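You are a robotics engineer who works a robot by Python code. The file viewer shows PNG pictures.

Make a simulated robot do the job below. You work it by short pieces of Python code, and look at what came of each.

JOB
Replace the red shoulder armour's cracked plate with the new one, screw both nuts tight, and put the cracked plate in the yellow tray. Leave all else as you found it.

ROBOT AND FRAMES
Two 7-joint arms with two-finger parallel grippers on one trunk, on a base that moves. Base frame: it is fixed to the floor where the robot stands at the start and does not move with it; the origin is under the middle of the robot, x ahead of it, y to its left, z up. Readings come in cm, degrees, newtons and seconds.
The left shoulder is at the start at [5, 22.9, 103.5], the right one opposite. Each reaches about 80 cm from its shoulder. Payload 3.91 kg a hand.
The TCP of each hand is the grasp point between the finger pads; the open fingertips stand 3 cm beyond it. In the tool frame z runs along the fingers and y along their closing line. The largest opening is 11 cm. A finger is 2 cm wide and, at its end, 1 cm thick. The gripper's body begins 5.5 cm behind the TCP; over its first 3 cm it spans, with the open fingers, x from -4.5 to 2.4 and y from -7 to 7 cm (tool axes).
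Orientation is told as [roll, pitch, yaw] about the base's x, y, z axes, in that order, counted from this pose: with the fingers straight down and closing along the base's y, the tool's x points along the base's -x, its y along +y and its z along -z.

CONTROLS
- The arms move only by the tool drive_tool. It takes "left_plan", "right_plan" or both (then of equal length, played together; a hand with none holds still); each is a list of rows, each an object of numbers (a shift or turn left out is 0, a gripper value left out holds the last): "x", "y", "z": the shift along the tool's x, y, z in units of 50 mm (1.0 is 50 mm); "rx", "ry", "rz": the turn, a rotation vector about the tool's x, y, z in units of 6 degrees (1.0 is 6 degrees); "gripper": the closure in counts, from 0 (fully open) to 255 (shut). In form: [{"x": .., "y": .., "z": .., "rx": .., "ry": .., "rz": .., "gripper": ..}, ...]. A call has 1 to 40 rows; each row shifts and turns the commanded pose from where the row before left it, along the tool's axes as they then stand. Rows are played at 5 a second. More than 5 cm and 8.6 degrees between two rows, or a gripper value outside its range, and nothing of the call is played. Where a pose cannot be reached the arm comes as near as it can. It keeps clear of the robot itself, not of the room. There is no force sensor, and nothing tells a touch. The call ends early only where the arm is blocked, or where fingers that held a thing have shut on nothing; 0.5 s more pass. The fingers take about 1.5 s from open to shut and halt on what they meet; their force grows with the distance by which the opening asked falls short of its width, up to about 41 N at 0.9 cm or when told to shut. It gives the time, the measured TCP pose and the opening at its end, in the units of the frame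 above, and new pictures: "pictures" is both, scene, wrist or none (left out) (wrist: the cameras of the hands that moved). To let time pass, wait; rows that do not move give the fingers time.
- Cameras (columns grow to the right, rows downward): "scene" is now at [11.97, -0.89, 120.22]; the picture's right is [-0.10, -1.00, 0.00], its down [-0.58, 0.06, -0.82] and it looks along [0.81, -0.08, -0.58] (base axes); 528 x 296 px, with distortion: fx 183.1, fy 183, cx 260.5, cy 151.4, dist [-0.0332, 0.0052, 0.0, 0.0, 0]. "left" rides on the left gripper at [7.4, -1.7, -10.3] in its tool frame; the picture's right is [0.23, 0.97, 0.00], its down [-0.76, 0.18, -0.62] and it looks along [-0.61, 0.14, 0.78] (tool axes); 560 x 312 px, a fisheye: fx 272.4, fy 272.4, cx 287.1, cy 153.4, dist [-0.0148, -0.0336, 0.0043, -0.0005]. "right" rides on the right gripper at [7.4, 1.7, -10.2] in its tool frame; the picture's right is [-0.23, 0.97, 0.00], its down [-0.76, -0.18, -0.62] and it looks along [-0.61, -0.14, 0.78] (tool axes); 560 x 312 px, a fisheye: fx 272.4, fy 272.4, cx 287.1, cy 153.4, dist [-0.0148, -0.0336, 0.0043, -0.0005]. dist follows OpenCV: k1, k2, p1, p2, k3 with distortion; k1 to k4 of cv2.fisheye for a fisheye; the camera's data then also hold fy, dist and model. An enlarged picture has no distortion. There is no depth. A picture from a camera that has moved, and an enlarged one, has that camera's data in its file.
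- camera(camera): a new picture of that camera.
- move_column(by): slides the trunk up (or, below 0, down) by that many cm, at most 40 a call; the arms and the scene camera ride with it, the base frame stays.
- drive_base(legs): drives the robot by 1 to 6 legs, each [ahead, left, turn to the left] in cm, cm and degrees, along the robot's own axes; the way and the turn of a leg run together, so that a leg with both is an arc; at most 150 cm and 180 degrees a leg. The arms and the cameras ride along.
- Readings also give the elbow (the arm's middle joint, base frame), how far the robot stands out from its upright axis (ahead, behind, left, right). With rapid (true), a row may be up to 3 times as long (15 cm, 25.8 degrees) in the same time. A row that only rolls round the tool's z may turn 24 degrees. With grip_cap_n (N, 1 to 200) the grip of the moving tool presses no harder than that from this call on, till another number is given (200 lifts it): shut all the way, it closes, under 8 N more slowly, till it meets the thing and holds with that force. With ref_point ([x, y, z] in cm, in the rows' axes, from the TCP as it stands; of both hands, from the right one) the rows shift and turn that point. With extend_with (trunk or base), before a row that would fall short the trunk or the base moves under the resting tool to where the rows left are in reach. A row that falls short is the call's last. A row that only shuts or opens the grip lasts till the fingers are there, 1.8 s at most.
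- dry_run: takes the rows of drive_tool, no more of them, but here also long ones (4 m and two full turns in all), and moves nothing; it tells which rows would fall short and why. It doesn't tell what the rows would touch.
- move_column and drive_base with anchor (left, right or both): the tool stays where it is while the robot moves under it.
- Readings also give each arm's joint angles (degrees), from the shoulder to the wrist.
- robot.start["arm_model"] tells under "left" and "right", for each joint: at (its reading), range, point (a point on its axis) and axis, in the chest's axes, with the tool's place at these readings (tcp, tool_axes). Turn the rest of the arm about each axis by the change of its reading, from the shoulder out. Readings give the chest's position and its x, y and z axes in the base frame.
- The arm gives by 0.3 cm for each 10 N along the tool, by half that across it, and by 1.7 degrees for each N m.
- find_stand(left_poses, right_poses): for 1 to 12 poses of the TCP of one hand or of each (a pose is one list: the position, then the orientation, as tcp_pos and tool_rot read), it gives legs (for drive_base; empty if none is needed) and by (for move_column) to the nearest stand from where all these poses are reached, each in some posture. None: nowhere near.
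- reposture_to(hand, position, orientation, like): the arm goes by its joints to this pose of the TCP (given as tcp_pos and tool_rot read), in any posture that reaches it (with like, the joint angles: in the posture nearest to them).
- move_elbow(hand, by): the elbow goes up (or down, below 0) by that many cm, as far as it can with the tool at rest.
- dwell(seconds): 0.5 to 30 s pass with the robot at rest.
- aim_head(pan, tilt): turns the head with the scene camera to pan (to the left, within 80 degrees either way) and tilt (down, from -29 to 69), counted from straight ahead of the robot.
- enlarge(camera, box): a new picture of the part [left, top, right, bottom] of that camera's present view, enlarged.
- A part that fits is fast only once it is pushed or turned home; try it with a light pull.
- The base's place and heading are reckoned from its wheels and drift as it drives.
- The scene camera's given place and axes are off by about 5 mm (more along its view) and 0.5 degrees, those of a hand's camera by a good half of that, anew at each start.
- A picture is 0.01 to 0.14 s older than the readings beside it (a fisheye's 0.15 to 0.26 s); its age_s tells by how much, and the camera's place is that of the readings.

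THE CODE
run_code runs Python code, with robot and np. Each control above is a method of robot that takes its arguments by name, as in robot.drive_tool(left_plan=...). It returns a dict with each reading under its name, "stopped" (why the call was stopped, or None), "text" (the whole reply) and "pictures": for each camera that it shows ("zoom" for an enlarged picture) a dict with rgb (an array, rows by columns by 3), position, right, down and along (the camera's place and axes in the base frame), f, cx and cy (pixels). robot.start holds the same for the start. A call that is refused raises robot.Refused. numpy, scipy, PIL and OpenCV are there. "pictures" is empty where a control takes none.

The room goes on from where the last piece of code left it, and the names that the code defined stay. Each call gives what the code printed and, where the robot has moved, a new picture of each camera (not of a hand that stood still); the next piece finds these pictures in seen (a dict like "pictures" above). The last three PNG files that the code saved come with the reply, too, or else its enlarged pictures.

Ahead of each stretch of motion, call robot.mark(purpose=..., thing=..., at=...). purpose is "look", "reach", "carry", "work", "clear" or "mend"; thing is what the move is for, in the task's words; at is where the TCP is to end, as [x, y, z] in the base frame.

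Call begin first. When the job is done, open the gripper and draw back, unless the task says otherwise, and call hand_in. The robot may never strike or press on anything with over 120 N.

Request:
begin()

```text
The code runs in /workdir/runs/start0.
time_s: 0.0
left_tcp_pos: [39.3, 14.06, 106.37]
left_tool_rot: [-0.1, -0.1, 0.1]
left_finger_gap: 10.98
left_joint angles: [111.7, 36.5, -76.0, 101.8, -65.9, 111.6, -107.7]
left_elbow: [28.85, 39.94, 113.57]
right_tcp_pos: [38.03, -17.05, 110.74]
right_tool_rot: [0.1, 0.0, -0.1]
right_finger_gap: 11.01
right_joint angles: [119.2, 40.1, -77.7, 99.4, -60.3, 115.2, -111.4]
right_elbow: [26.58, -41.26, 116.07]
trunk travel left (down, up): [-25.5, 24.8]
robot x, y, heading: [0.29, 0.13, -0.0]
stands out: [43.7, 29.5, 46.4, 48.0]
chest position: [0.02, -0.16, 103.52]
chest axes: [[1.0, 0.0, 0.0], [0.0, 1.0, 0.0], [0.0, 0.0, 1.0]]
head pan, tilt: [-5.6, 35.3]
at 0 s; pictures: scene, right, left
```

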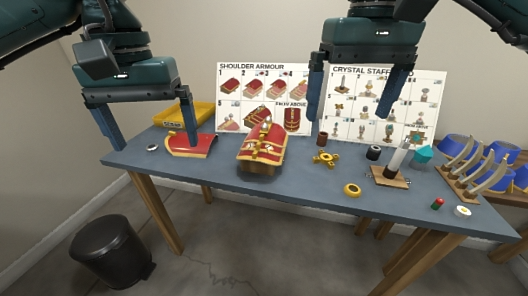

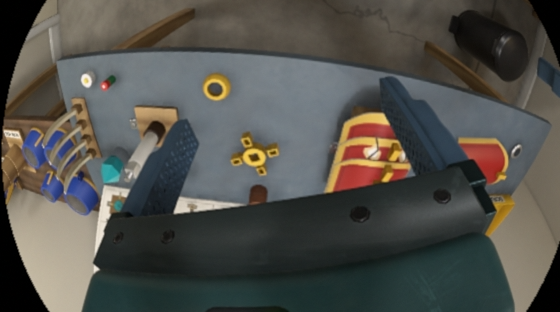

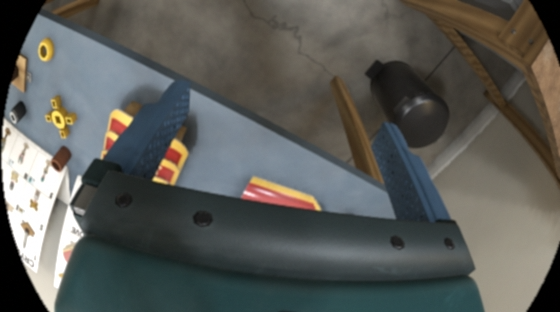

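```python
from PIL import Image
import cv2
print(robot.start.keys())
print(robot.start['arm_model'])
def zoom(cam, box, name):
    r = robot.enlarge(camera=cam, box=box)
    p = r['pictures']['zoom']
    Image.fromarray(p['rgb']).save(name)
    return p
z1 = zoom('scene',[210,58,310,140],'z1.png')
z2 = zoom('scene',[220,110,305,190],'z2.png')
z3 = zoom('scene',[135,90,225,170],'z3.png')
print(z1['rgb'].shape, {k:v for k,v in z1.items() if k!='rgb'})
```

```text
dict_keys(['stopped', 'text', 'time_s', 'left_tcp_pos', 'left_tool_rot', 'left_finger_gap', 'left_joint angles', 'left_elbow', 'right_tcp_pos', 'right_tool_rot', 'right_finger_gap', 'right_joint angles', 'right_elbow', 'trunk travel left (down, up)', 'robot x, y, heading', 'stands out', 'chest position', 'chest axes', 'head pan, tilt', 'pictures', 'arm_model'])
{'left': {'at': [111.72, 36.49, -75.99, 101.81, -65.87, 111.56, -107.72], 'range': [[-66.0, 170.0], [-23.0, 147.0], [-147.0, 147.0], [2.0, 144.0], [-164.0, 164.0], [-115.0, 115.0], [-172.0, 172.0]], 'point': [[5.0, 16.46, 0.0], [5.0, 22.9, 0.0], [11.95, 28.43, 2.77], [29.05, 39.77, 10.1], [33.42, 32.12, 14.4], [39.22, 14.06, 21.91], [39.22, 14.06, 16.41]], 'axis': [[0.0, -1.0, 0.0], [-0.3701, 0.0, 0.929], [-0.7469, -0.5947, -0.2975], [0.4928, -0.1946, -0.8481], [-0.2841, 0.8852, -0.3683], [0.952, 0.306, 0.0009], [-0.0011, 0.0005, 1.0]], 'slides': [False, False, False, False, False, False, False], 'tcp': [39.24, 14.05, 2.91], 'tool_axes': [[-1.0, -0.0016, -0.0011], [-0.0016, 1.0, -0.0005], [0.0011, -0.0005, -1.0]]}, 'right': {'at': [119.22, 40.13, -77.72, 99.41, -60.27, 115.16, -111.43], 'range': [[-66.0, 170.0], [-23.0, 147.0], [-147.0, 147.0], [2.0, 144.0], [-164.0, 164.0], [-115.0, 115.0], [-172.0, 172.0]], 'point': [[5.0, -16.46, 0.0], [5.0, -22.9, 0.0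], [11.21, -28.89, 3.47], [26.58, -41.38, 12.56], [31.22, -34.32, 17.54], [37.96, -17.14, 26.21], [37.96, -17.14, 20.71]], 'axis': [[0.0, -1.0, 0.0], [0.4881, 0.0, -0.8728], [0.6674, -0.6445, 0.3732], [-0.5965, -0.1626, 0.7859], [0.3307, 0.8425, 0.4253], [-0.9309, 0.3654, 0.0], [0.0, 0.0001, -1.0]], 'slides': [False, False, False, False, False, False, False], 'tcp': [37.96, -17.14, 7.21], 'tool_axes': [[-1.0, 0.0001, 0.0], [0.0001, 1.0, 0.0001], [0.0, 0.0001, -1.0]]}}
(296, 528, 3) {'position': array([ 11.97,  -0.89, 120.22]), 'right': array([-0.0976, -0.9952,  0.    ]), 'down': array([-0.5753,  0.0564, -0.816 ]), 'along': array([ 0.8121, -0.0796, -0.5781]), 'f': 653.5, 'cx': 265.8, 'cy': 336.9, 'age_s': 0.102}
at 0 s; pictures: z1.png, z2.png, z3.png
```

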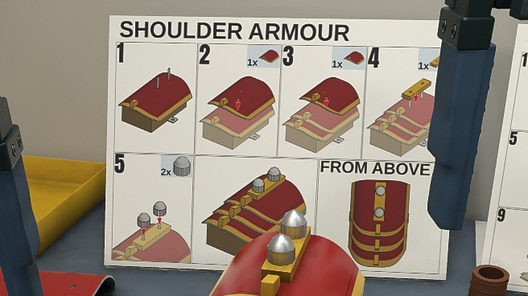

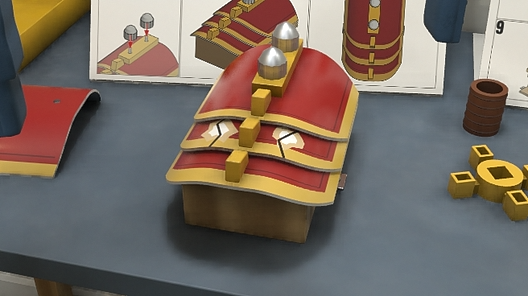

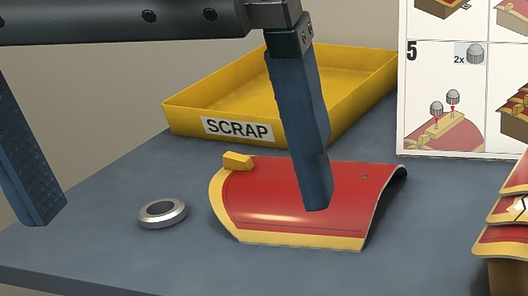

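```python
def zoom(cam, box, name, up=2):
    r = robot.enlarge(camera=cam, box=box)
    p = r['pictures']['zoom']
    im = Image.fromarray(p['rgb'])
    if up!=1: im = im.resize((im.width*up, im.height*up), Image.LANCZOS)
    im.save(name)
    return p
z1 = zoom('scene',[212,66,270,102],'z1.png')
z2 = zoom('scene',[255,66,313,102],'z2.png')
z3 = zoom('scene',[212,98,310,138],'z3.png')
for z in (z1,z2,z3): print(z['rgb'].shape, {k:v for k,v in z.items() if k!='rgb'})
```

```text
(296, 528, 3) {'position': array([ 11.97,  -0.89, 120.22]), 'right': array([-0.0976, -0.9952,  0.    ]), 'down': array([-0.5753,  0.0564, -0.816 ]), 'along': array([ 0.8121, -0.0796, -0.5781]), 'f': 1479.8, 'cx': 422.9, 'cy': 696.7, 'age_s': 0.102}
(296, 528, 3) {'position': array([ 11.97,  -0.89, 120.22]), 'right': array([-0.0976, -0.9952,  0.    ]), 'down': array([-0.5753,  0.0564, -0.816 ]), 'along': array([ 0.8121, -0.0796, -0.5781]), 'f': 1476.2, 'cx': 72.5, 'cy': 695.7, 'age_s': 0.102}
(296, 528, 3) {'position': array([ 11.97,  -0.89, 120.22]), 'right': array([-0.0976, -0.9952,  0.    ]), 'down': array([-0.5753,  0.0564, -0.816 ]), 'along': array([ 0.8121, -0.0796, -0.5781]), 'f': 981.3, 'cx': 261.3, 'cy': 327.8, 'age_s': 0.102}
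at 0 s; pictures: z1.png, z2.png, z3.png
```

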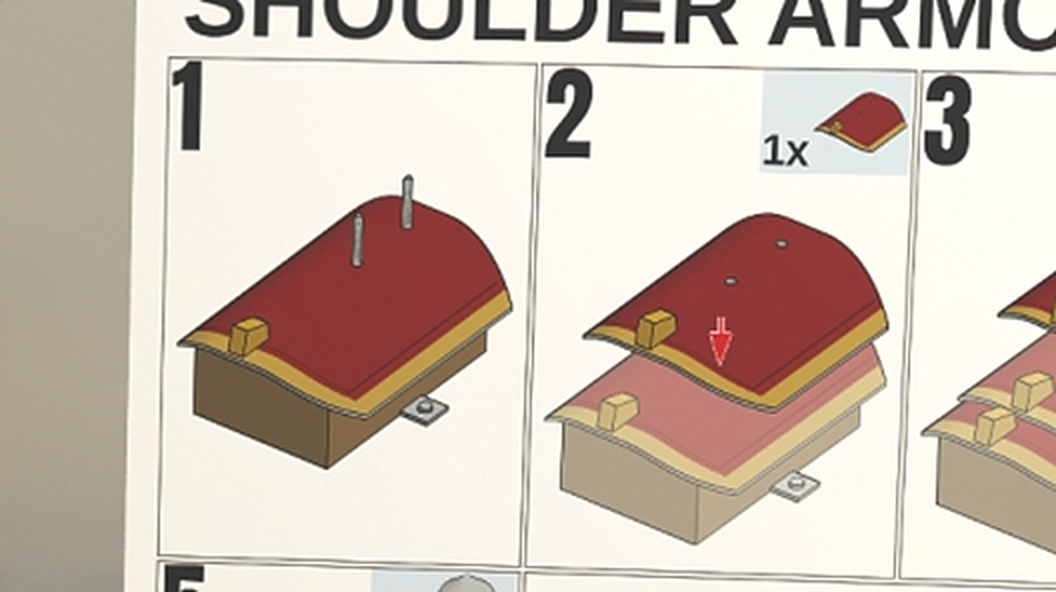

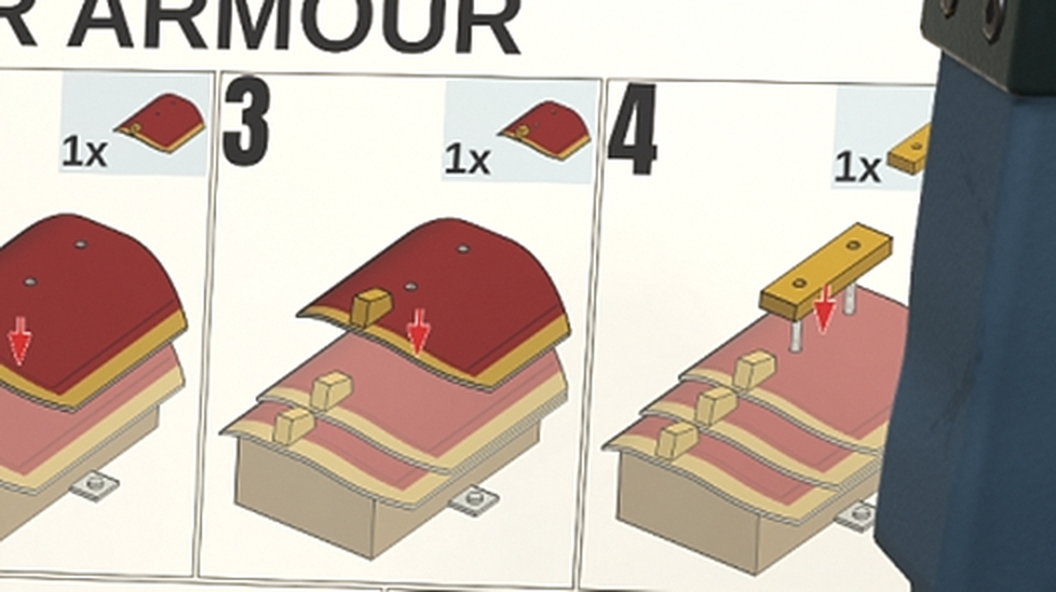

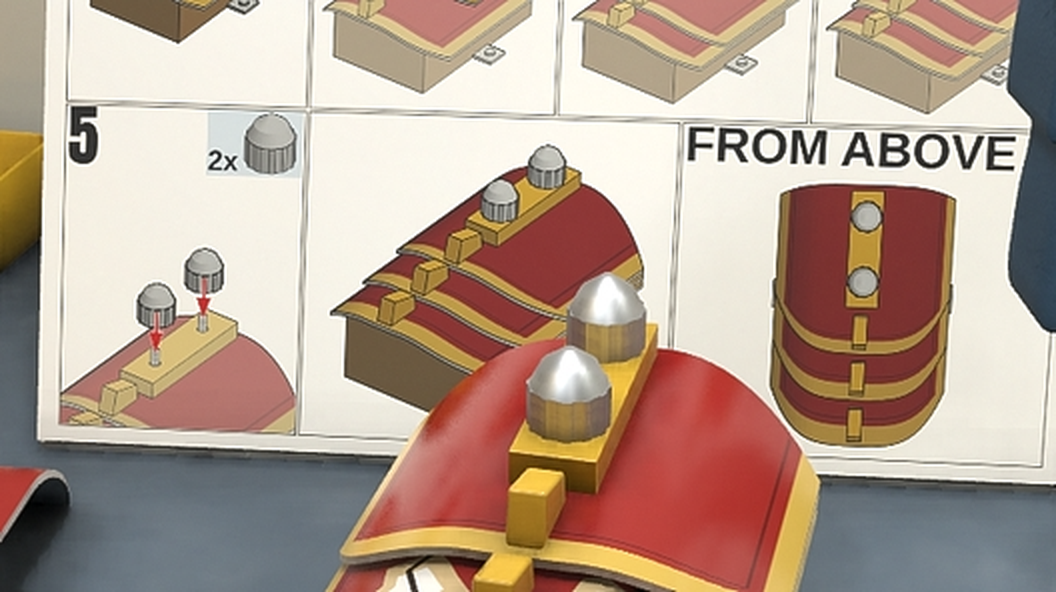

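```python
za = zoom('scene',[222,112,310,161],'z1.png')
zb = zoom('scene',[218,135,306,184],'z2.png')
zc = zoom('scene',[140,118,228,167],'z3.png')
for z in (za,zb,zc): print(z['rgb'].shape, {k:v for k,v in z.items() if k!='rgb'})
for c,p in robot.start['pictures'].items(): print(c,{k:v for k,v in p.items() if k!='rgb'})
```

```text
(296, 528, 3) {'position': array([ 11.97,  -0.89, 120.22]), 'right': array([-0.0976, -0.9952,  0.    ]), 'down': array([-0.5753,  0.0564, -0.816 ]), 'along': array([ 0.8121, -0.0796, -0.5781]), 'f': 1095.8, 'cx': 230.7, 'cy': 237.6, 'age_s': 0.102}
(296, 528, 3) {'position': array([ 11.97,  -0.89, 120.22]), 'right': array([-0.0976, -0.9952,  0.    ]), 'down': array([-0.5753,  0.0564, -0.816 ]), 'along': array([ 0.8121, -0.0796, -0.5781]), 'f': 1095.8, 'cx': 254.7, 'cy': 99.1, 'age_s': 0.102}
(296, 528, 3) {'position': array([ 11.97,  -0.89, 120.22]), 'right': array([-0.0976, -0.9952,  0.    ]), 'down': array([-0.5753,  0.0564, -0.816 ]), 'along': array([ 0.8121, -0.0796, -0.5781]), 'f': 1077.7, 'cx': 719.5, 'cy': 201.4, 'age_s': 0.102}
scene {'position': array([ 11.97,  -0.89, 120.22]), 'right': array([-0.0976, -0.9952,  0.    ]), 'down': array([-0.5753,  0.0564, -0.816 ]), 'along': array([ 0.8121, -0.0796, -0.5781]), 'f': 183.1, 'cx': 260.5, 'cy': 151.4, 'fy': 183.0, 'dist': array([-0.0332,  0.0052,  0.    ,  0.    ,  0.    ]), 'model': 'radial', 'age_s': 0.102}
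right {'position': array([ 30.66, -15.38, 120.88]), 'right': array([ 2.271e-01,  9.738e-01, -7.000e-04]), 'down': array([ 0.7612, -0.177 ,  0.6238]), 'along': array([ 0.6074, -0.1423, -0.7816]), 'f': 272.4, 'cx': 287.1, 'cy': 153.4, 'fy': 272.4, 'dist': array([-0.0148, -0.0336,  0.0043, -0.0005]), 'model': 'fisheye', 'age_s': 0.167}
left {'position': array([ 31.94,  12.25, 116.66]), 'right': array([-0.2293,  0.9734, -0.0022]), 'down': array([0.76  , 0.1805, 0.6243]), 'along': array([ 0.608 ,  0.1415, -0.7812]), 'f': 272.4, 'cx': 287.1, 'cy': 153.4, 'fy': 272.4, 'dist': array([-0.0148, -0.0336,  0.0043, -0.0005]), 'model': 'fisheye', 'age_s': 0.182}
at 0 s; pictures: z1.png, z2.png, z3.png
```

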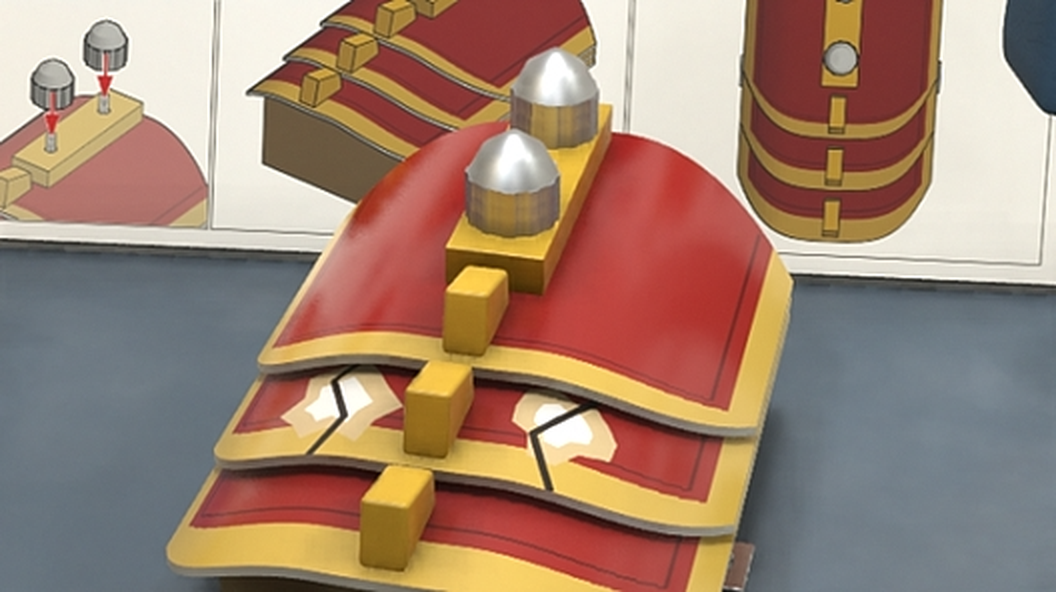

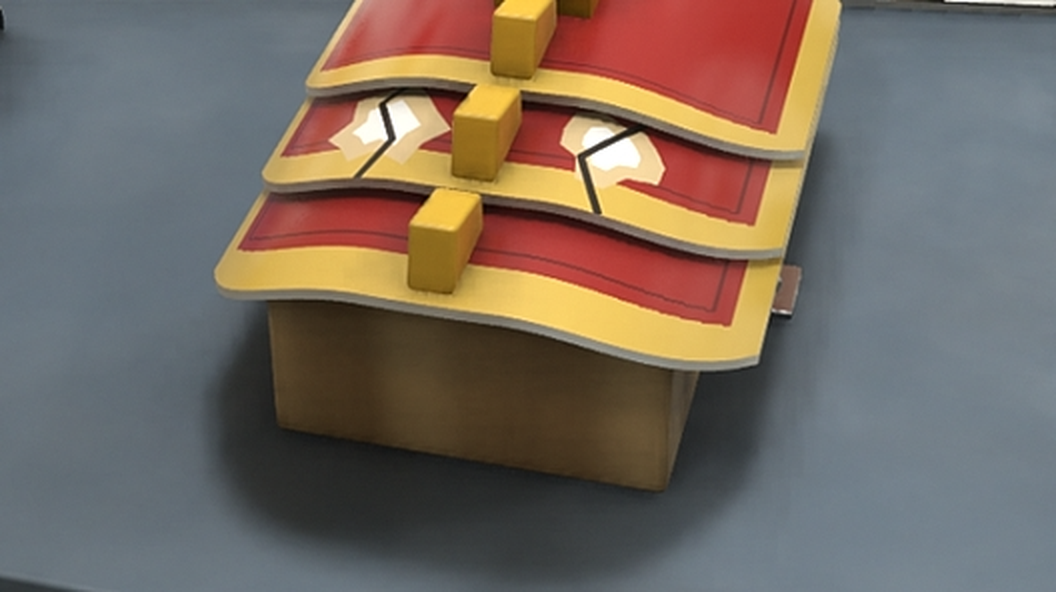

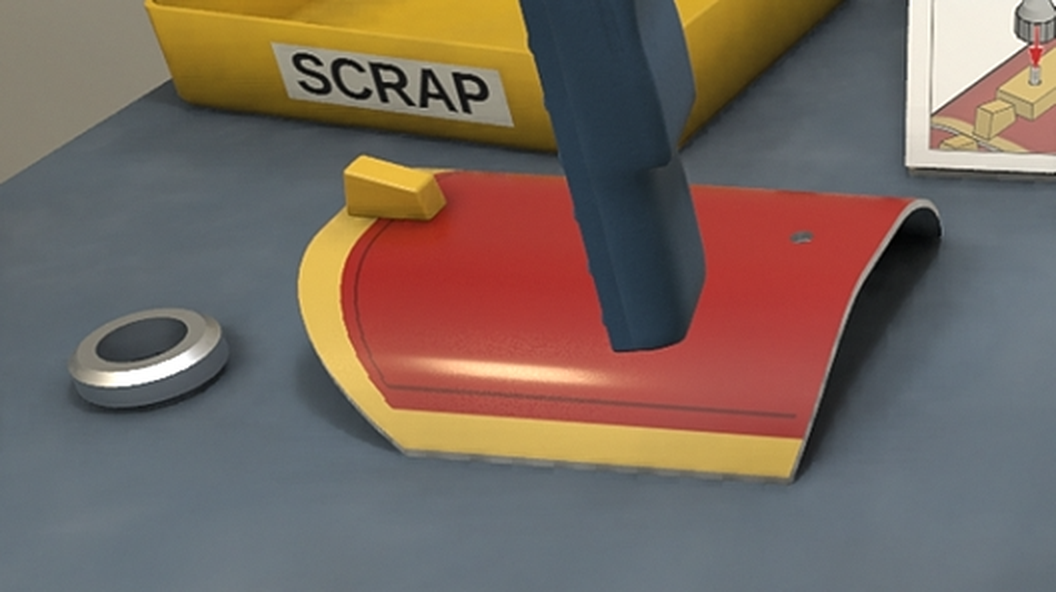

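```python
zr = zoom('right',[310,100,450,200],'z1.png')
zr2 = zoom('right',[430,120,550,200],'z2.png')
zl = zoom('left',[70,80,340,230],'z3.png')
for z in (zr,zr2,zl): print(z['rgb'].shape, {k:v for k,v in z.items() if k!='rgb'})
```

```text
(560, 560, 3) {'position': array([ 30.66, -15.38, 120.88]), 'right': array([ 2.271e-01,  9.738e-01, -7.000e-04]), 'down': array([ 0.7612, -0.177 ,  0.6238]), 'along': array([ 0.6074, -0.1423, -0.7816]), 'f': 906.8, 'cx': -76.8, 'cy': 293.6, 'age_s': 0.167}
(560, 560, 3) {'position': array([ 30.66, -15.38, 120.88]), 'right': array([ 2.271e-01,  9.738e-01, -7.000e-04]), 'down': array([ 0.7612, -0.177 ,  0.6238]), 'along': array([ 0.6074, -0.1423, -0.7816]), 'f': 528.8, 'cx': -308.8, 'cy': 257.2, 'age_s': 0.167}
(560, 560, 3) {'position': array([ 31.94,  12.25, 116.66]), 'right': array([-0.2293,  0.9734, -0.0022]), 'down': array([0.76  , 0.1805, 0.6243]), 'along': array([ 0.608 ,  0.1415, -0.7812]), 'f': 423.9, 'cx': 473.8, 'cy': 276.0, 'age_s': 0.182}
at 0 s; pictures: z1.png, z2.png, z3.png
```

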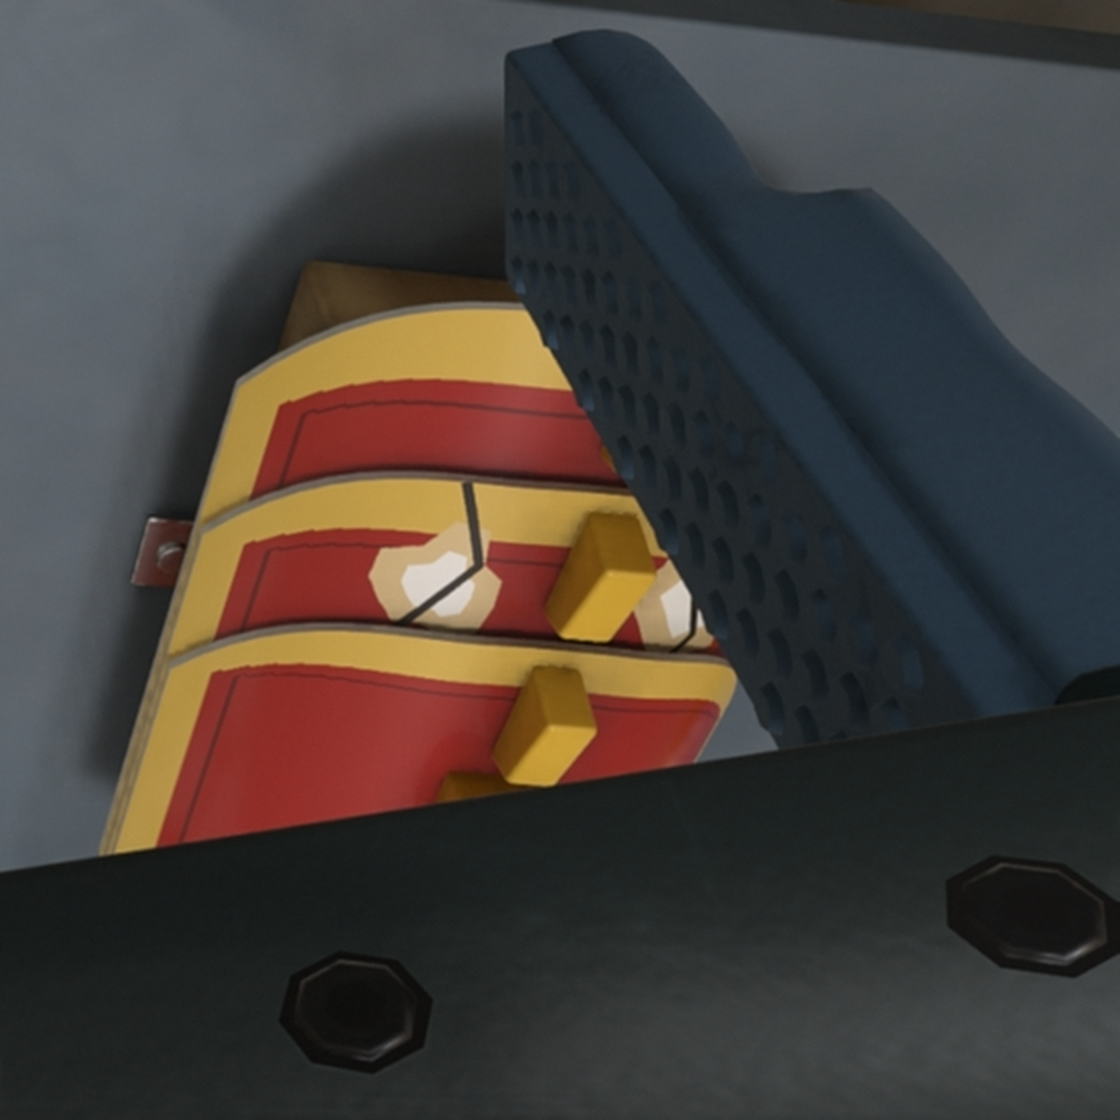

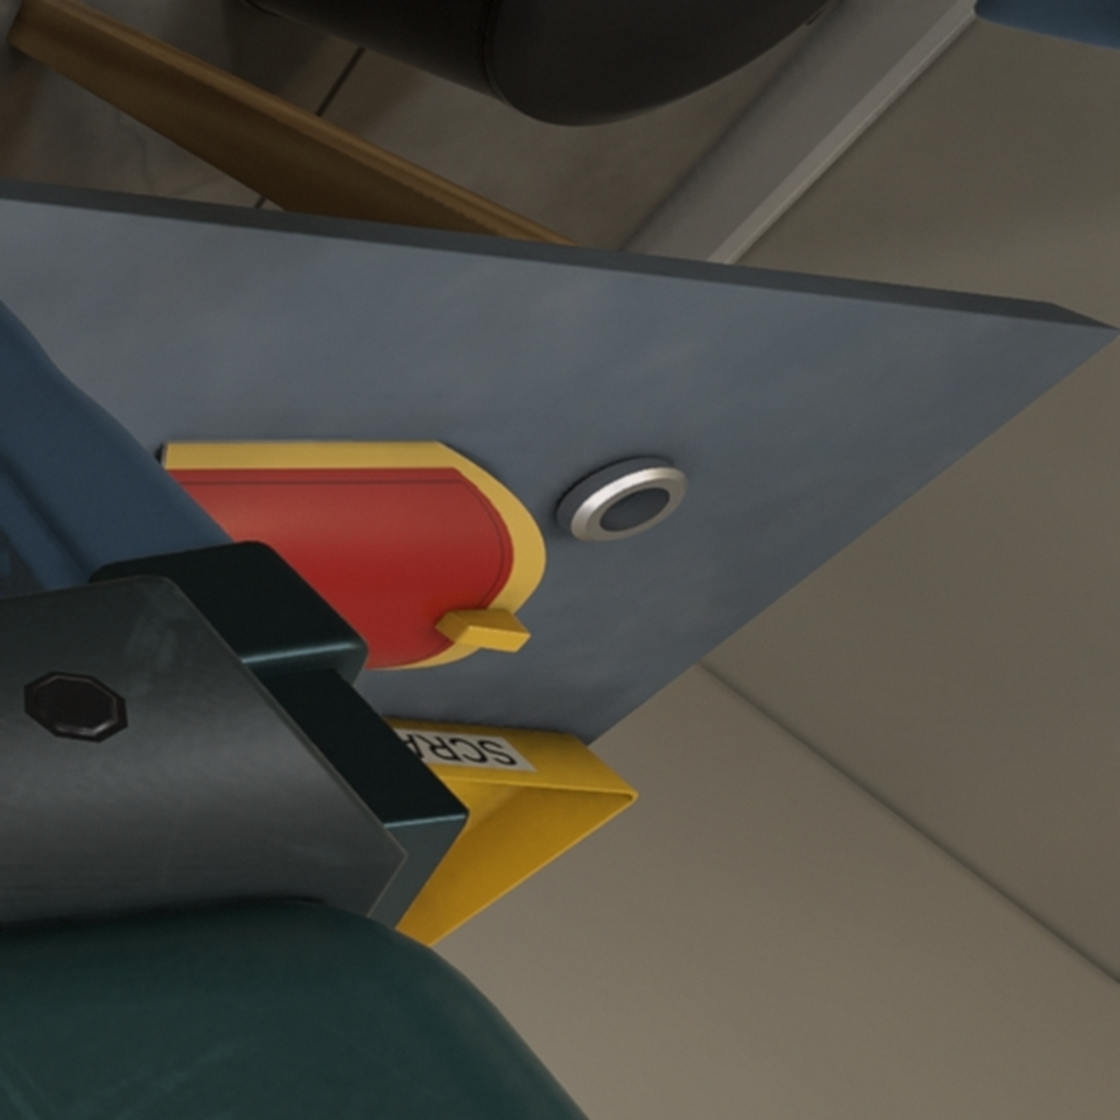

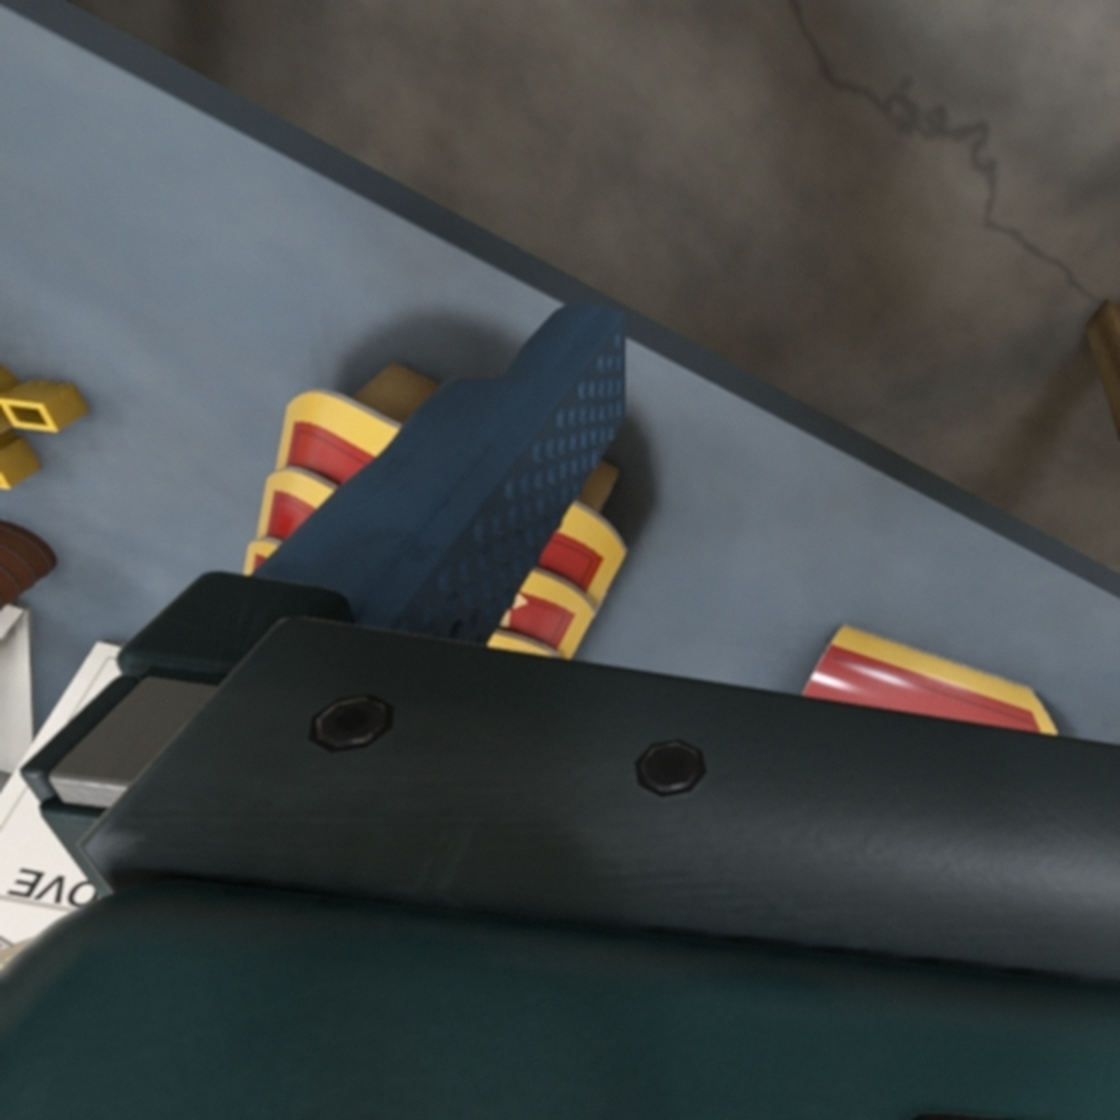

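```python
np.set_printoptions(precision=2, suppress=True, linewidth=160)
def ray(p,u,v,up=2):
    u=(u+0.5)/up-0.5; v=(v+0.5)/up-0.5
    x=(u-p['cx'])/p['f']; y=(v-p['cy'])/p.get('fy',p['f'])
    m=p.get('model')
    if m=='fisheye':
        K=np.array([[p['f'],0,p['cx']],[0,p['fy'],p['cy']],[0,0,1.]])
        x,y=cv2.fisheye.undistortPoints(np.array([[[u,v]]],float),K,np.array(p['dist'],float))[0,0]
    elif m=='radial':
        K=np.array([[p['f'],0,p['cx']],[0,p['fy'],p['cy']],[0,0,1.]])
        x,y=cv2.undistortPoints(np.array([[[u,v]]],float),K,np.array(p['dist'],float))[0,0]
    d=np.array(p['along'])+x*np.array(p['right'])+y*np.array(p['down'])
    return np.array(p['position'],float), d/np.linalg.norm(d)
def tri(*rays):
    A=np.zeros((3,3)); b=np.zeros(3)
    for o,d in rays:
        M=np.eye(3)-np.outer(d,d); A+=M; b+=M@o
    X=np.linalg.solve(A,b)
    return X,[round(float(np.linalg.norm(np.cross(X-o,d))),2) for o,d in rays]
def onz(r,z):
    o,d=r; return o+d*(z-o[2])/d[2]
def proj(p,X,up=2):
    X=np.atleast_2d(X).astype(float)-np.array(p['position'])
    c=np.stack([X@p['right'],X@p['down'],X@p['along']],1)
    x=c[:,0]/c[:,2]; y=c[:,1]/c[:,2]
    m=p.get('model')
    if m=='fisheye':
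        r=np.hypot(c[:,0],c[:,1]); th=np.arctan2(r,c[:,2]); k=p['dist']
        td=th*(1+k[0]*th**2+k[1]*th**4+k[2]*th**6+k[3]*th**8)
        x=td*c[:,0]/r; y=td*c[:,1]/r
    elif m=='radial':
        r2=x*x+y*y; k=p['dist']; s=1+k[0]*r2+k[1]*r2*r2; x=x*s; y=y*s
    uv=np.stack([x*p['f']+p['cx'],y*p.get('fy',p['f'])+p['cy']],1)
    return (uv+0.5)*up-0.5
print('block right front', tri(ray(zb,665,491),ray(zr,309,261),ray(zl,393,363)))
print('block left front', tri(ray(zb,277,428),ray(zl,618,468)))
print('crack elbow', tri(ray(zb,582,157),ray(zr,478,567)))
print('crack end', tri(ray(zb,598,213),ray(zr,467,484)))
print('plate1 corner R', tri(ray(zb,757,363),ray(zr,236,383)))
print('plate2 corner R', tri(ray(zb,783,252),ray(zr,202,531)))
print('plate3 corner R', tri(ray(zb,803,154),ray(zr,168,663)))
print('new corner near R', tri(ray(zc,793,482),ray(zr2,167,443),ray(zl,843,626)))
print('new corner near L', tri(ray(zc,405,454),ray(zr2,439,442),ray(zl,1033,689)))
print('ring', tri(ray(zc,143,339),ray(zr2,634,509)))
print('tray corner', tri(ray(zc,146,5),ray(zr2,636,796)))
print('tray corner bottom', tri(ray(zc,181,100),ray(zr2,580,737)))
print('new tab top near front', tri(ray(zc,345,171),ray(zr2,529,634)))
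print('tab2 top front R', tri(ray(za,446,398),ray(zr,611,570)))
print('tab2 top front L', tri(ray(za,406,394),ray(zr,654,573)))
print('tab3 top front R', tri(ray(za,486,297),ray(zr,553,726)))
print('tab3 top front L', tri(ray(za,445,293),ray(zr,596,729)))
print('tab3 top back R', tri(ray(za,507,270),ray(zr,512,783)))
print('tab3 bottom front R', tri(ray(za,483,354),ray(zr,536,668)))
```

```text
block right front (array([55.15, -9.17, 79.74]), [0.23, 0.22, 0.35])
block left front (array([59.52,  0.99, 79.03]), [0.19, 0.19])
crack elbow (array([58.5 , -7.27, 88.37]), [0.09, 0.09])
crack end (array([56.27, -7.4 , 88.16]), [0.07, 0.07])
plate1 corner R (array([ 55.64, -11.63,  83.46]), [0.07, 0.07])
plate2 corner R (array([ 59.23, -12.98,  84.34]), [0.08, 0.08])
plate3 corner R (array([ 62.93, -14.31,  84.95]), [0.02, 0.02])
new corner near R (array([67.  , 14.05, 79.76]), [0.3, 0.23, 0.43])
new corner near L (array([69.92, 26.65, 79.6 ]), [0.34, 0.19, 0.37])
ring (array([74.69, 35.66, 81.14]), [0.04, 0.04])
tray corner (array([95.27, 42.37, 83.87]), [0.08, 0.08])
tray corner bottom (array([94.26, 41.89, 80.26]), [0.16, 0.16])
new tab top near front (array([76.97, 28.65, 85.75]), [0.02, 0.02])
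tab2 top front R (array([57.72, -4.92, 90.14]), [0.08, 0.08])
tab2 top front L (array([58.13, -3.96, 90.03]), [0.06, 0.06])
tab3 top front R (array([61.41, -6.31, 90.82]), [0.09, 0.09])
tab3 top front L (array([61.9 , -5.3 , 90.69]), [0.06, 0.06])
tab3 top back R (array([63.49, -7.11, 90.41]), [0.1, 0.1])
tab3 bottom front R (array([61.08, -6.22, 89.25]), [0.07, 0.07])
at 0 s; pictures: none, as the robot has not moved
```

```python
def mosaic(cam, boxes):
    return [robot.enlarge(camera=cam, box=b)['pictures']['zoom'] for b in boxes]
def topmap(ps,z,xr,yr,s=8,name='map.png',grid=10):
    xs=np.arange(xr[1],xr[0],-1/s); ys=np.arange(yr[1],yr[0],-1/s)
    Y,X=np.meshgrid(ys,xs)
    P=np.stack([X.ravel(),Y.ravel(),np.full(X.size,z)],1)
    out=np.zeros(X.shape+(3,),np.uint8)
    for p in ps:
        uv=proj(p,P,1).reshape(X.shape+(2,)).astype(np.float32)
        h,w=p['rgb'].shape[:2]
        ok=(uv[...,0]>=0)&(uv[...,0]<=w-1)&(uv[...,1]>=0)&(uv[...,1]<=h-1)&(((P-p['position'])@p['along']).reshape(X.shape)>0)
        im=cv2.remap(np.ascontiguousarray(p['rgb']),uv[...,0],uv[...,1],cv2.INTER_CUBIC)
        out[ok]=im[ok]
    if grid:
        ov=out.copy()
        for x in np.arange(np.ceil(xr[0]/grid)*grid,xr[1],grid):
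            r=int(round((xr[1]-x)*s)); cv2.line(ov,(0,r),(out.shape[1],r),(0,255,0),1); cv2.putText(ov,f'{x:g}',(2,r-2),0,0.45,(255,255,255),1)
        for y in np.arange(np.ceil(yr[0]/grid)*grid,yr[1],grid):
            c=int(round((yr[1]-y)*s)); cv2.line(ov,(c,0),(c,out.shape[0]),(0,255,0),1); cv2.putText(ov,f'{y:g}',(c+2,12),0,0.45,(255,255,255),1)
        out=cv2.addWeighted(ov,0.6,out,0.4,0)
    Image.fromarray(out).save(name)
    return out
ms0=mosaic('scene',[[x,y,x+176,y+99] for x in (80,220,352) for y in (80,160)])
topmap(ms0,79.7,(20,125),(-75,60));
print('nut1 apex', tri(ray(za,513,129),(np.array([61.65,-5.8,93.]),np.array([np.cos(np.radians(-20.2)),np.sin(np.radians(-20.2)),0]))))
def onplane(r,P0,n):
    o,d=r; return o+d*((np.array(P0)-o)@n)/(d@n)
a=np.radians(-20.2); U=np.array([np.cos(a),np.sin(a),0]); V=np.array([-np.sin(a),np.cos(a),0])
P0=np.array([61.65,-5.8,90])
for nm,uv in dict(nut1=(513,129),nut2=(555,47),nut1base=(511,237),barfronttop=(494,255),barfrontbot=(494,287),tab3topfront=(465,295),tab3topback=(488,268),tab3botfront=(464,353),tab2topfront=(426,396),tab2botfront=(425,456),tab1topfront=(382,505),tab1botfront=(382,568)).items():
    print(nm,onplane(ray(za,*uv),P0,V))
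```

```text
nut1 apex (array([66.62, -7.65, 92.99]), [0.02, 0.02])
nut1 [66.78 -7.69 92.9 ]
nut2 [71.77 -9.53 93.03]
nut1base [66.73 -7.67 89.52]
barfronttop [64.82 -6.97 90.05]
barfrontbot [64.85 -6.98 89.  ]
tab3topfront [61.81 -5.86 90.6 ]
tab3topback [64.17 -6.73 90.01]
tab3botfront [61.71 -5.82 88.85]
tab2topfront [58.13 -4.5  89.89]
tab2botfront [57.98 -4.45 88.15]
tab1topfront [54.38 -3.12 89.31]
tab1botfront [54.25 -3.08 87.5 ]
at 0 s; pictures: map.png
```

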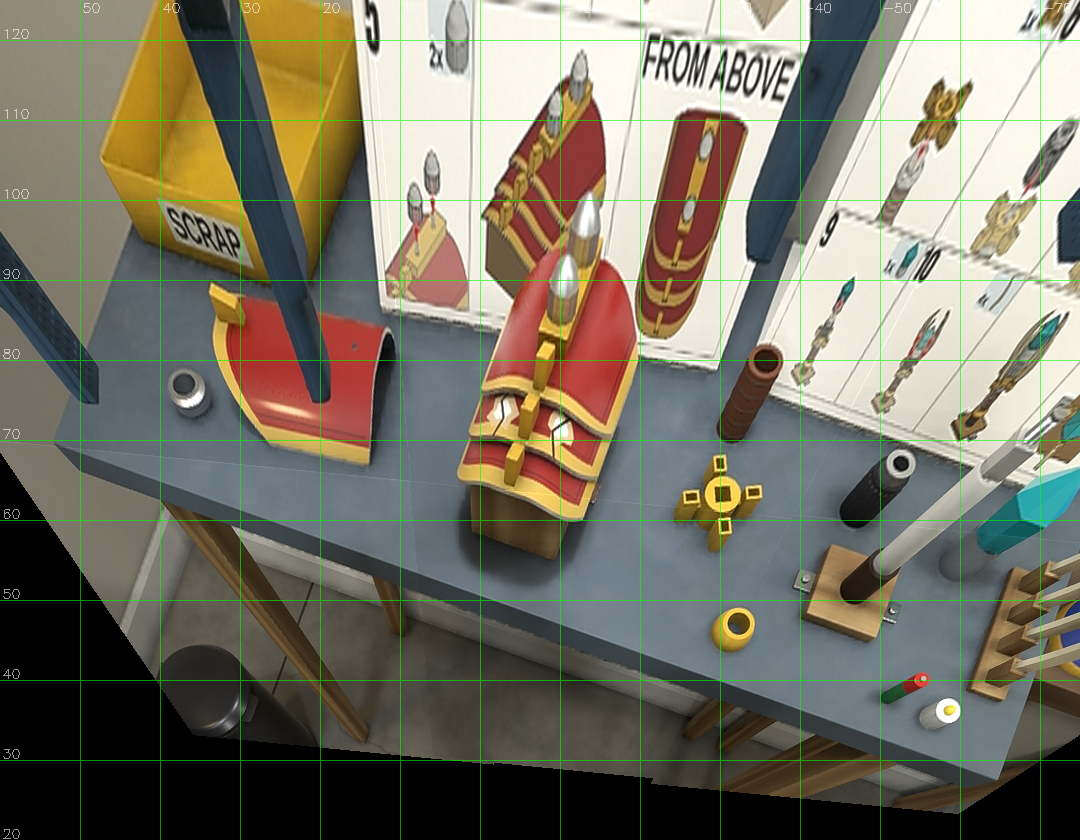

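```python
ps=robot.start['pictures']['scene']
def uv_(X): return np.array([X@U,X@V,X[2]])
for nm,px in dict(legFL=(178,254),legBL=(210,203),bin=(150,275),legBR=(357,232),leg2=(378,238),leg3=(388,275)).items():
    print(nm,uv_(onz(ray(ps,*px,up=1),0)))
for nm,px in dict(tableFL=(101,163),tableFR=(521,236),posterL=(216,132),posterR=(305,137)).items():
    print(nm,uv_(onz(ray(ps,*px,up=1),79.7)))
def W(u,v,z): return u*U+v*V+np.array([0,0,z])
r=robot.find_stand(left_poses=[list(W(80,63,89))+[0,0,160],list(W(57.3,15.8,91.5))+[0,0,160],list(W(62.6,52.8,87.5))+[0,0,77]],
                 right_poses=[list(W(70.6,15.8,93.3))+[0,0,-20],list(W(54,2,83))+[0,0,-20],list(W(61,-3,100))+[0,0,-20]])
print(r['text'])
zt=zoom('scene',[140,90,228,139],'z1.png')
zu=zoom('scene',[40,150,528,296],'z2.png')
```

```text
legFL [52.5  68.51  0.  ]
legBL [94.9  67.57  0.  ]
bin [37.44 77.29  0.  ]
legBR [ 97.52 -44.79  -0.  ]
leg2 [ 96.21 -58.31   0.  ]
leg3 [ 72.6  -58.51   0.  ]
tableFL [45.48 71.31 79.7 ]
tableFR [ 48.72 -51.33  79.7 ]
posterL [76.49 40.98 79.7 ]
posterR [82.14  1.84 79.7 ]
legs: [[37.5, 15.0, 0.0], [0.0, 0.0, -30.0]]
by: 0.0
at 0 s; pictures: scene, z1.png, z2.png
```

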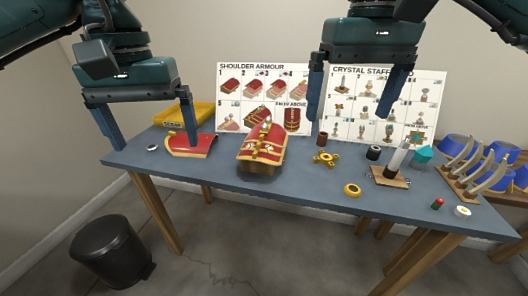

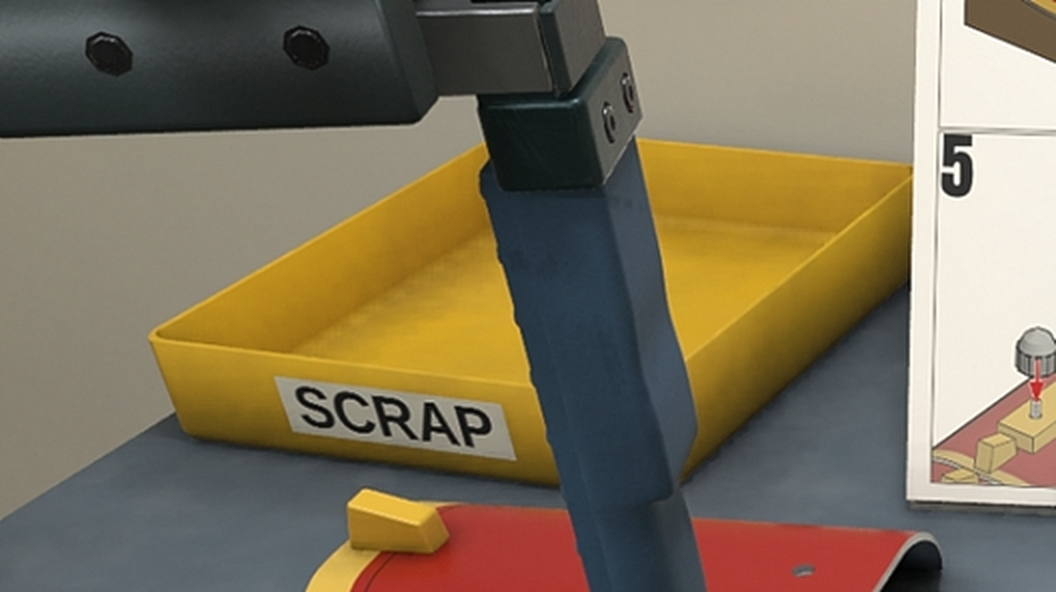

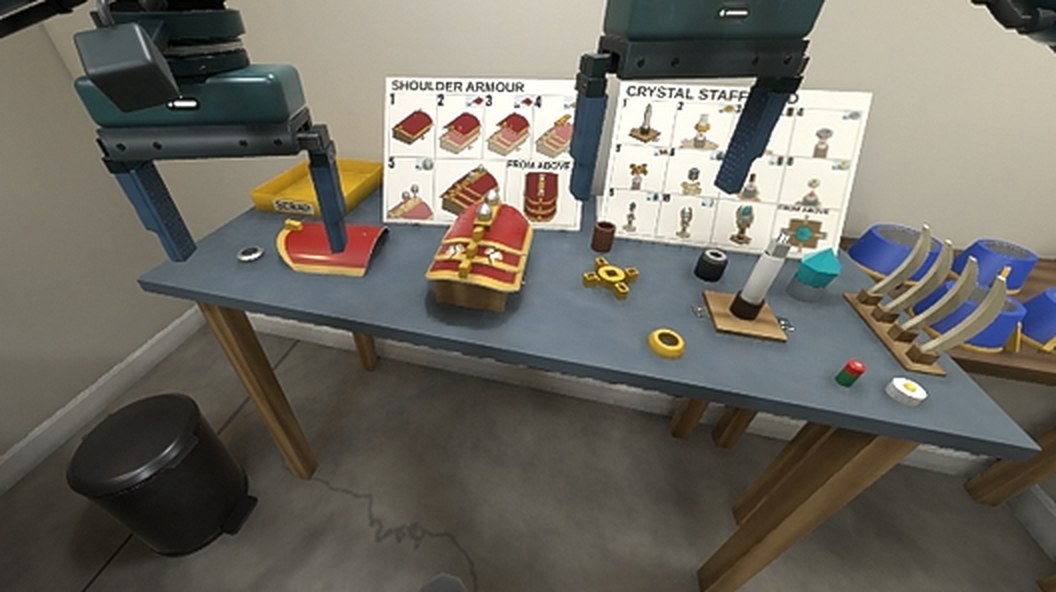

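```python
zu2=zoom('scene',[190,250,290,296],'z1.png')
print('patch',onz(ray(zu,445,580),0))
print('left wall',uv_(onz(ray(zu,5,500),0)),uv_(onz(ray(zu,195,335),0)))
for nm,px in dict(FL=(150,335),BR=(912,165),B=(640,139),L=(480,146),F=(528,386),R=(688,360)).items():
    print('tray',nm,uv_(onz(ray(zt,*px),83.9)))
from scipy.spatial.transform import Rotation as Rot
from scipy.optimize import least_squares
AM=robot.start['arm_model']
R0=np.diag([-1.,1,-1])
def rpy2R(rpy): return Rot.from_euler('xyz',rpy,degrees=True).as_matrix()@R0
def R2rpy(R): return Rot.from_matrix(R@R0.T).as_euler('xyz',degrees=True)
def fk(h,q):
    m=AM[h]; R=np.eye(3); t=np.zeros(3); pts=[]
    for i in range(7):
        p=np.array(m['point'][i]); ax=np.array(m['axis'][i]); ax=ax/np.linalg.norm(ax)
        pts.append(R@p+t)
        Ri=Rot.from_rotvec(ax*np.radians(q[i]-m['at'][i])).as_matrix()
        t=t+R@(p-Ri@p); R=R@Ri
    return R@np.array(m['tcp'])+t, R@np.array(m['tool_axes']).T, np.array(pts)
def ik(h,P,yaw,q0):
    Rt=rpy2R([0,0,yaw]); lo,hi=np.array(AM[h]['range']).T
    w=np.array([1,1,1,1,1,1,0.01])*0.002
    def f(q):
        p,R,_=fk(h,q); return np.r_[p-P,np.degrees(Rot.from_matrix(R@Rt.T).as_rotvec())*.5,w*(q-q0)]
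    s=least_squares(f,np.clip(q0,lo+.1,hi-.1),bounds=(lo,hi)); return s.x, np.linalg.norm(s.fun[:6]), fk(h,s.x)[2][3]
for ub,vb,zc_ in [(22,28,103.5),(22,28,110)]:
    print(ub,vb,zc_)
    for h,P,yaw,j7 in [('left',(80,61,89),180,10),('left',(57.3,15.8,91.5),180,90),('left',(57.3,15.8,98),180,90),('left',(62.6,52.8,87.5),97,-20),('right',(70.6,15.8,93.3),0,-120),('right',(54,2,83),0,-100),('right',(61,-3,100),0,-100)]:
        q0=np.array(AM[h]['at']); q0[6]=j7
        print(h,P,*ik(h,np.array(P)-[ub,vb,zc_],yaw,q0))
```

```text
patch [43.78  3.93  0.  ]
left wall [ 24.85 149.28   0.  ] [ 92.36 150.88   0.  ]
tray FL [74.89 72.66 83.9 ]
tray BR [99.66 51.7  83.9 ]
tray B [99.54 65.92 83.9 ]
tray L [96.77 72.79 83.9 ]
tray F [74.67 55.46 83.9 ]
tray R [78.23 50.78 83.9 ]
22 28 103.5
left (80, 61, 89) [ 95.53  41.6  -91.29  62.82 -87.41  94.    21.26] 0.0006541747768325055 [29.4  41.98  2.31]
left (57.3, 15.8, 91.5) [ 99.67  -5.74 -86.74  87.31 -80.49  92.7   93.55] 0.0005104966547856028 [35.19 17.81  5.26]
left (57.3, 15.8, 98) [106.53  -6.35 -82.12  83.12 -74.27  97.66  91.68] 0.0005680755953965295 [34.25 17.49  8.96]
left (62.6, 52.8, 87.5) [ 93.45  59.61 -88.36 115.89 -86.41  93.39 -26.59] 0.0005527657234293234 [22.38 48.63  1.1 ]
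right (70.6, 15.8, 93.3) [ 101.49   30.89  -90.1    90.61  -80.05   95.66 -119.8 ] 0.0002944955563720273 [ 32.08 -37.09   5.5 ]
right (54, 2, 83) [  93.54   71.78  -97.34  134.66  -92.01   86.39 -117.13] 0.0010088728051018514 [ 16.58 -51.72   0.46]
right (61, -3, 100) [ 110.28   65.97  -84.87  110.09  -73.43  109.04 -132.7 ] 0.00037880227615810026 [ 18.49 -50.4    5.18]
22 28 110
left (80, 61, 89) [ 89.29  41.91 -92.75  63.43 -89.03  86.88  21.51] 0.0006198324569473634 [29.41 42.12 -0.4 ]
left (57.3, 15.8, 91.5) [ 92.85  -5.67 -91.81  88.82 -87.12  87.97  94.4 ] 0.0005326895554854274 [35.62 17.84  1.46]
left (57.3, 15.8, 98) [ 99.67  -5.74 -86.74  87.31 -80.49  92.7   93.55] 0.0005104966547856028 [35.19 17.81  5.26]
left (62.6, 52.8, 87.5) [ 86.95  59.53 -93.07 115.79 -93.88  85.55 -26.55] 0.0006989168069179638 [22.41 48.6  -1.04]
right (70.6, 15.8, 93.3) [  95.41   31.67  -93.25   92.83  -85.42   89.36 -118.99] 0.00038703991422535763 [ 32.32 -37.47   2.48]
right (54, 2, 83) [  85.65   70.1  -103.42  132.31 -103.09   78.16 -116.24] 0.0012125432462046241 [ 17.32 -51.38  -1.4 ]
right (61, -3, 100) [ 104.22   69.2   -89.28  115.15  -79.36  100.47 -133.04] 0.000547381555720434 [ 17.48 -51.17   3.19]
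at 0 s; pictures: z1.png
```

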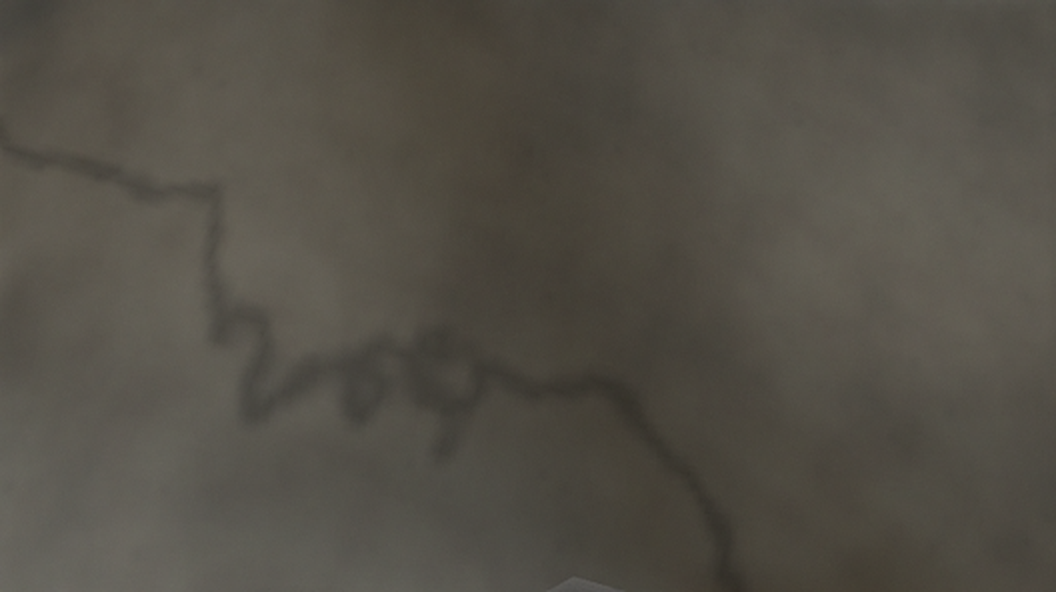

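```python
for c in ('left','right'):
    print(c,proj(robot.start['pictures'][c],np.array([[44.5,3.9,0],[38,3,24],[31,2,48],[24,0.9,75],[18,0,97]]),1))
zz=zoom('left',[130,0,290,90],'z1.png',1)
zz2=zoom('right',[230,0,390,90],'z2.png',1)
print(proj(zz,np.array([[44.5,3.9,0]]),1),proj(zz2,np.array([[44.5,3.9,0]]),1))
o,d=ray(zu2,575,577); print('on midline at',o+d*((-0.16-o[1])/d[1]))
```

```text
left [[ 260.93   -4.33]
 [ 255.58  -16.46]
 [ 246.5   -38.52]
 [ 223.62  -83.49]
 [ 179.74 -156.63]]
right [[ 338.49   -6.08]
 [ 344.68  -17.01]
 [ 354.1   -36.3 ]
 [ 376.21  -73.34]
 [ 414.99 -134.23]]
[[472.96 161.78]] [[369.47 102.42]]
on midline at [ 16.43  -0.16 104.11]
at 0 s; pictures: z1.png, z2.png
```

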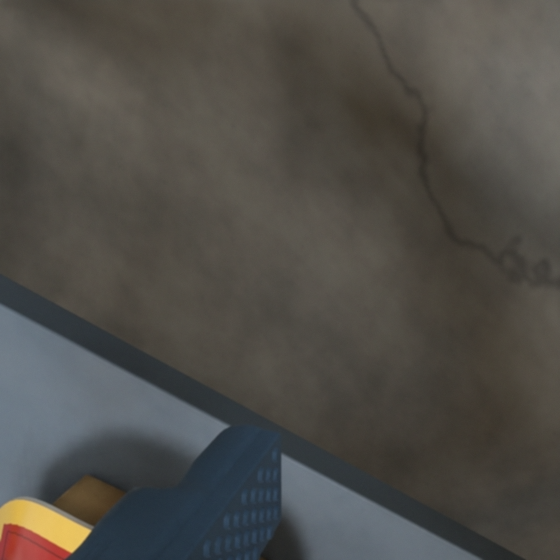

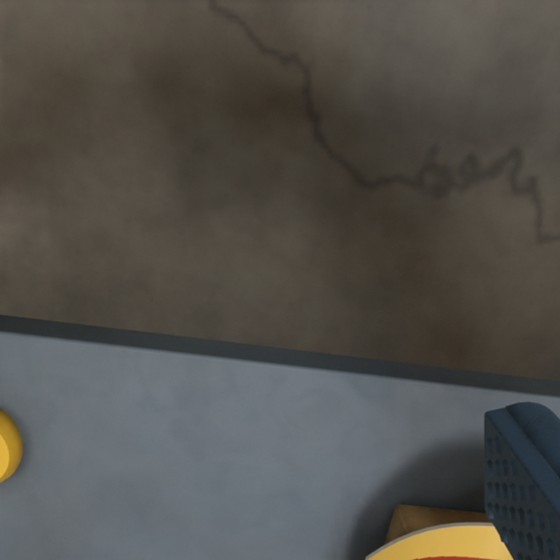

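```python
tgt=W(22,28,0)[:2]-np.array([0.29,0.13]); th=np.radians(-20.2)
Vm=np.array([[np.sin(th),-(1-np.cos(th))],[1-np.cos(th),np.sin(th)]])/th
leg=np.linalg.solve(Vm,tgt); print(leg)
robot.mark(purpose='reach',thing="the red shoulder armour's nuts",at=[float(x) for x in W(60,11,110.7)])
S=robot.drive_base(legs=[[float(leg[0]),float(leg[1]),-20.2]])
print(S['text'])
```

```text
[26.44 23.65]
time_s: 2.9
left_tcp_pos: [70.99, 18.65, 106.36]
left_tool_rot: [0.0, -0.1, -19.5]
left_finger_gap: 10.98
left_joint angles: [111.7, 36.5, -76.0, 101.8, -65.9, 111.6, -107.7]
left_elbow: [70.4, 46.24, 113.45]
right_tcp_pos: [59.49, -10.31, 110.64]
right_tool_rot: [0.0, 0.0, -19.6]
right_finger_gap: 11.01
right_joint angles: [119.2, 40.1, -77.7, 99.4, -60.3, 115.2, -111.4]
right_elbow: [40.44, -29.25, 116.34]
trunk travel left (down, up): [-25.5, 24.8]
robot x, y, heading: [29.8, 18.6, -19.8]
stands out: [43.7, 29.5, 46.3, 48.1]
chest position: [29.38, 18.61, 103.47]
chest axes: [[0.9416, -0.3367, -0.0002], [0.3367, 0.9416, 0.0001], [0.0002, -0.0002, 1.0]]
head pan, tilt: [-5.6, 35.3]
at 3 s; pictures: scene, right, left
```

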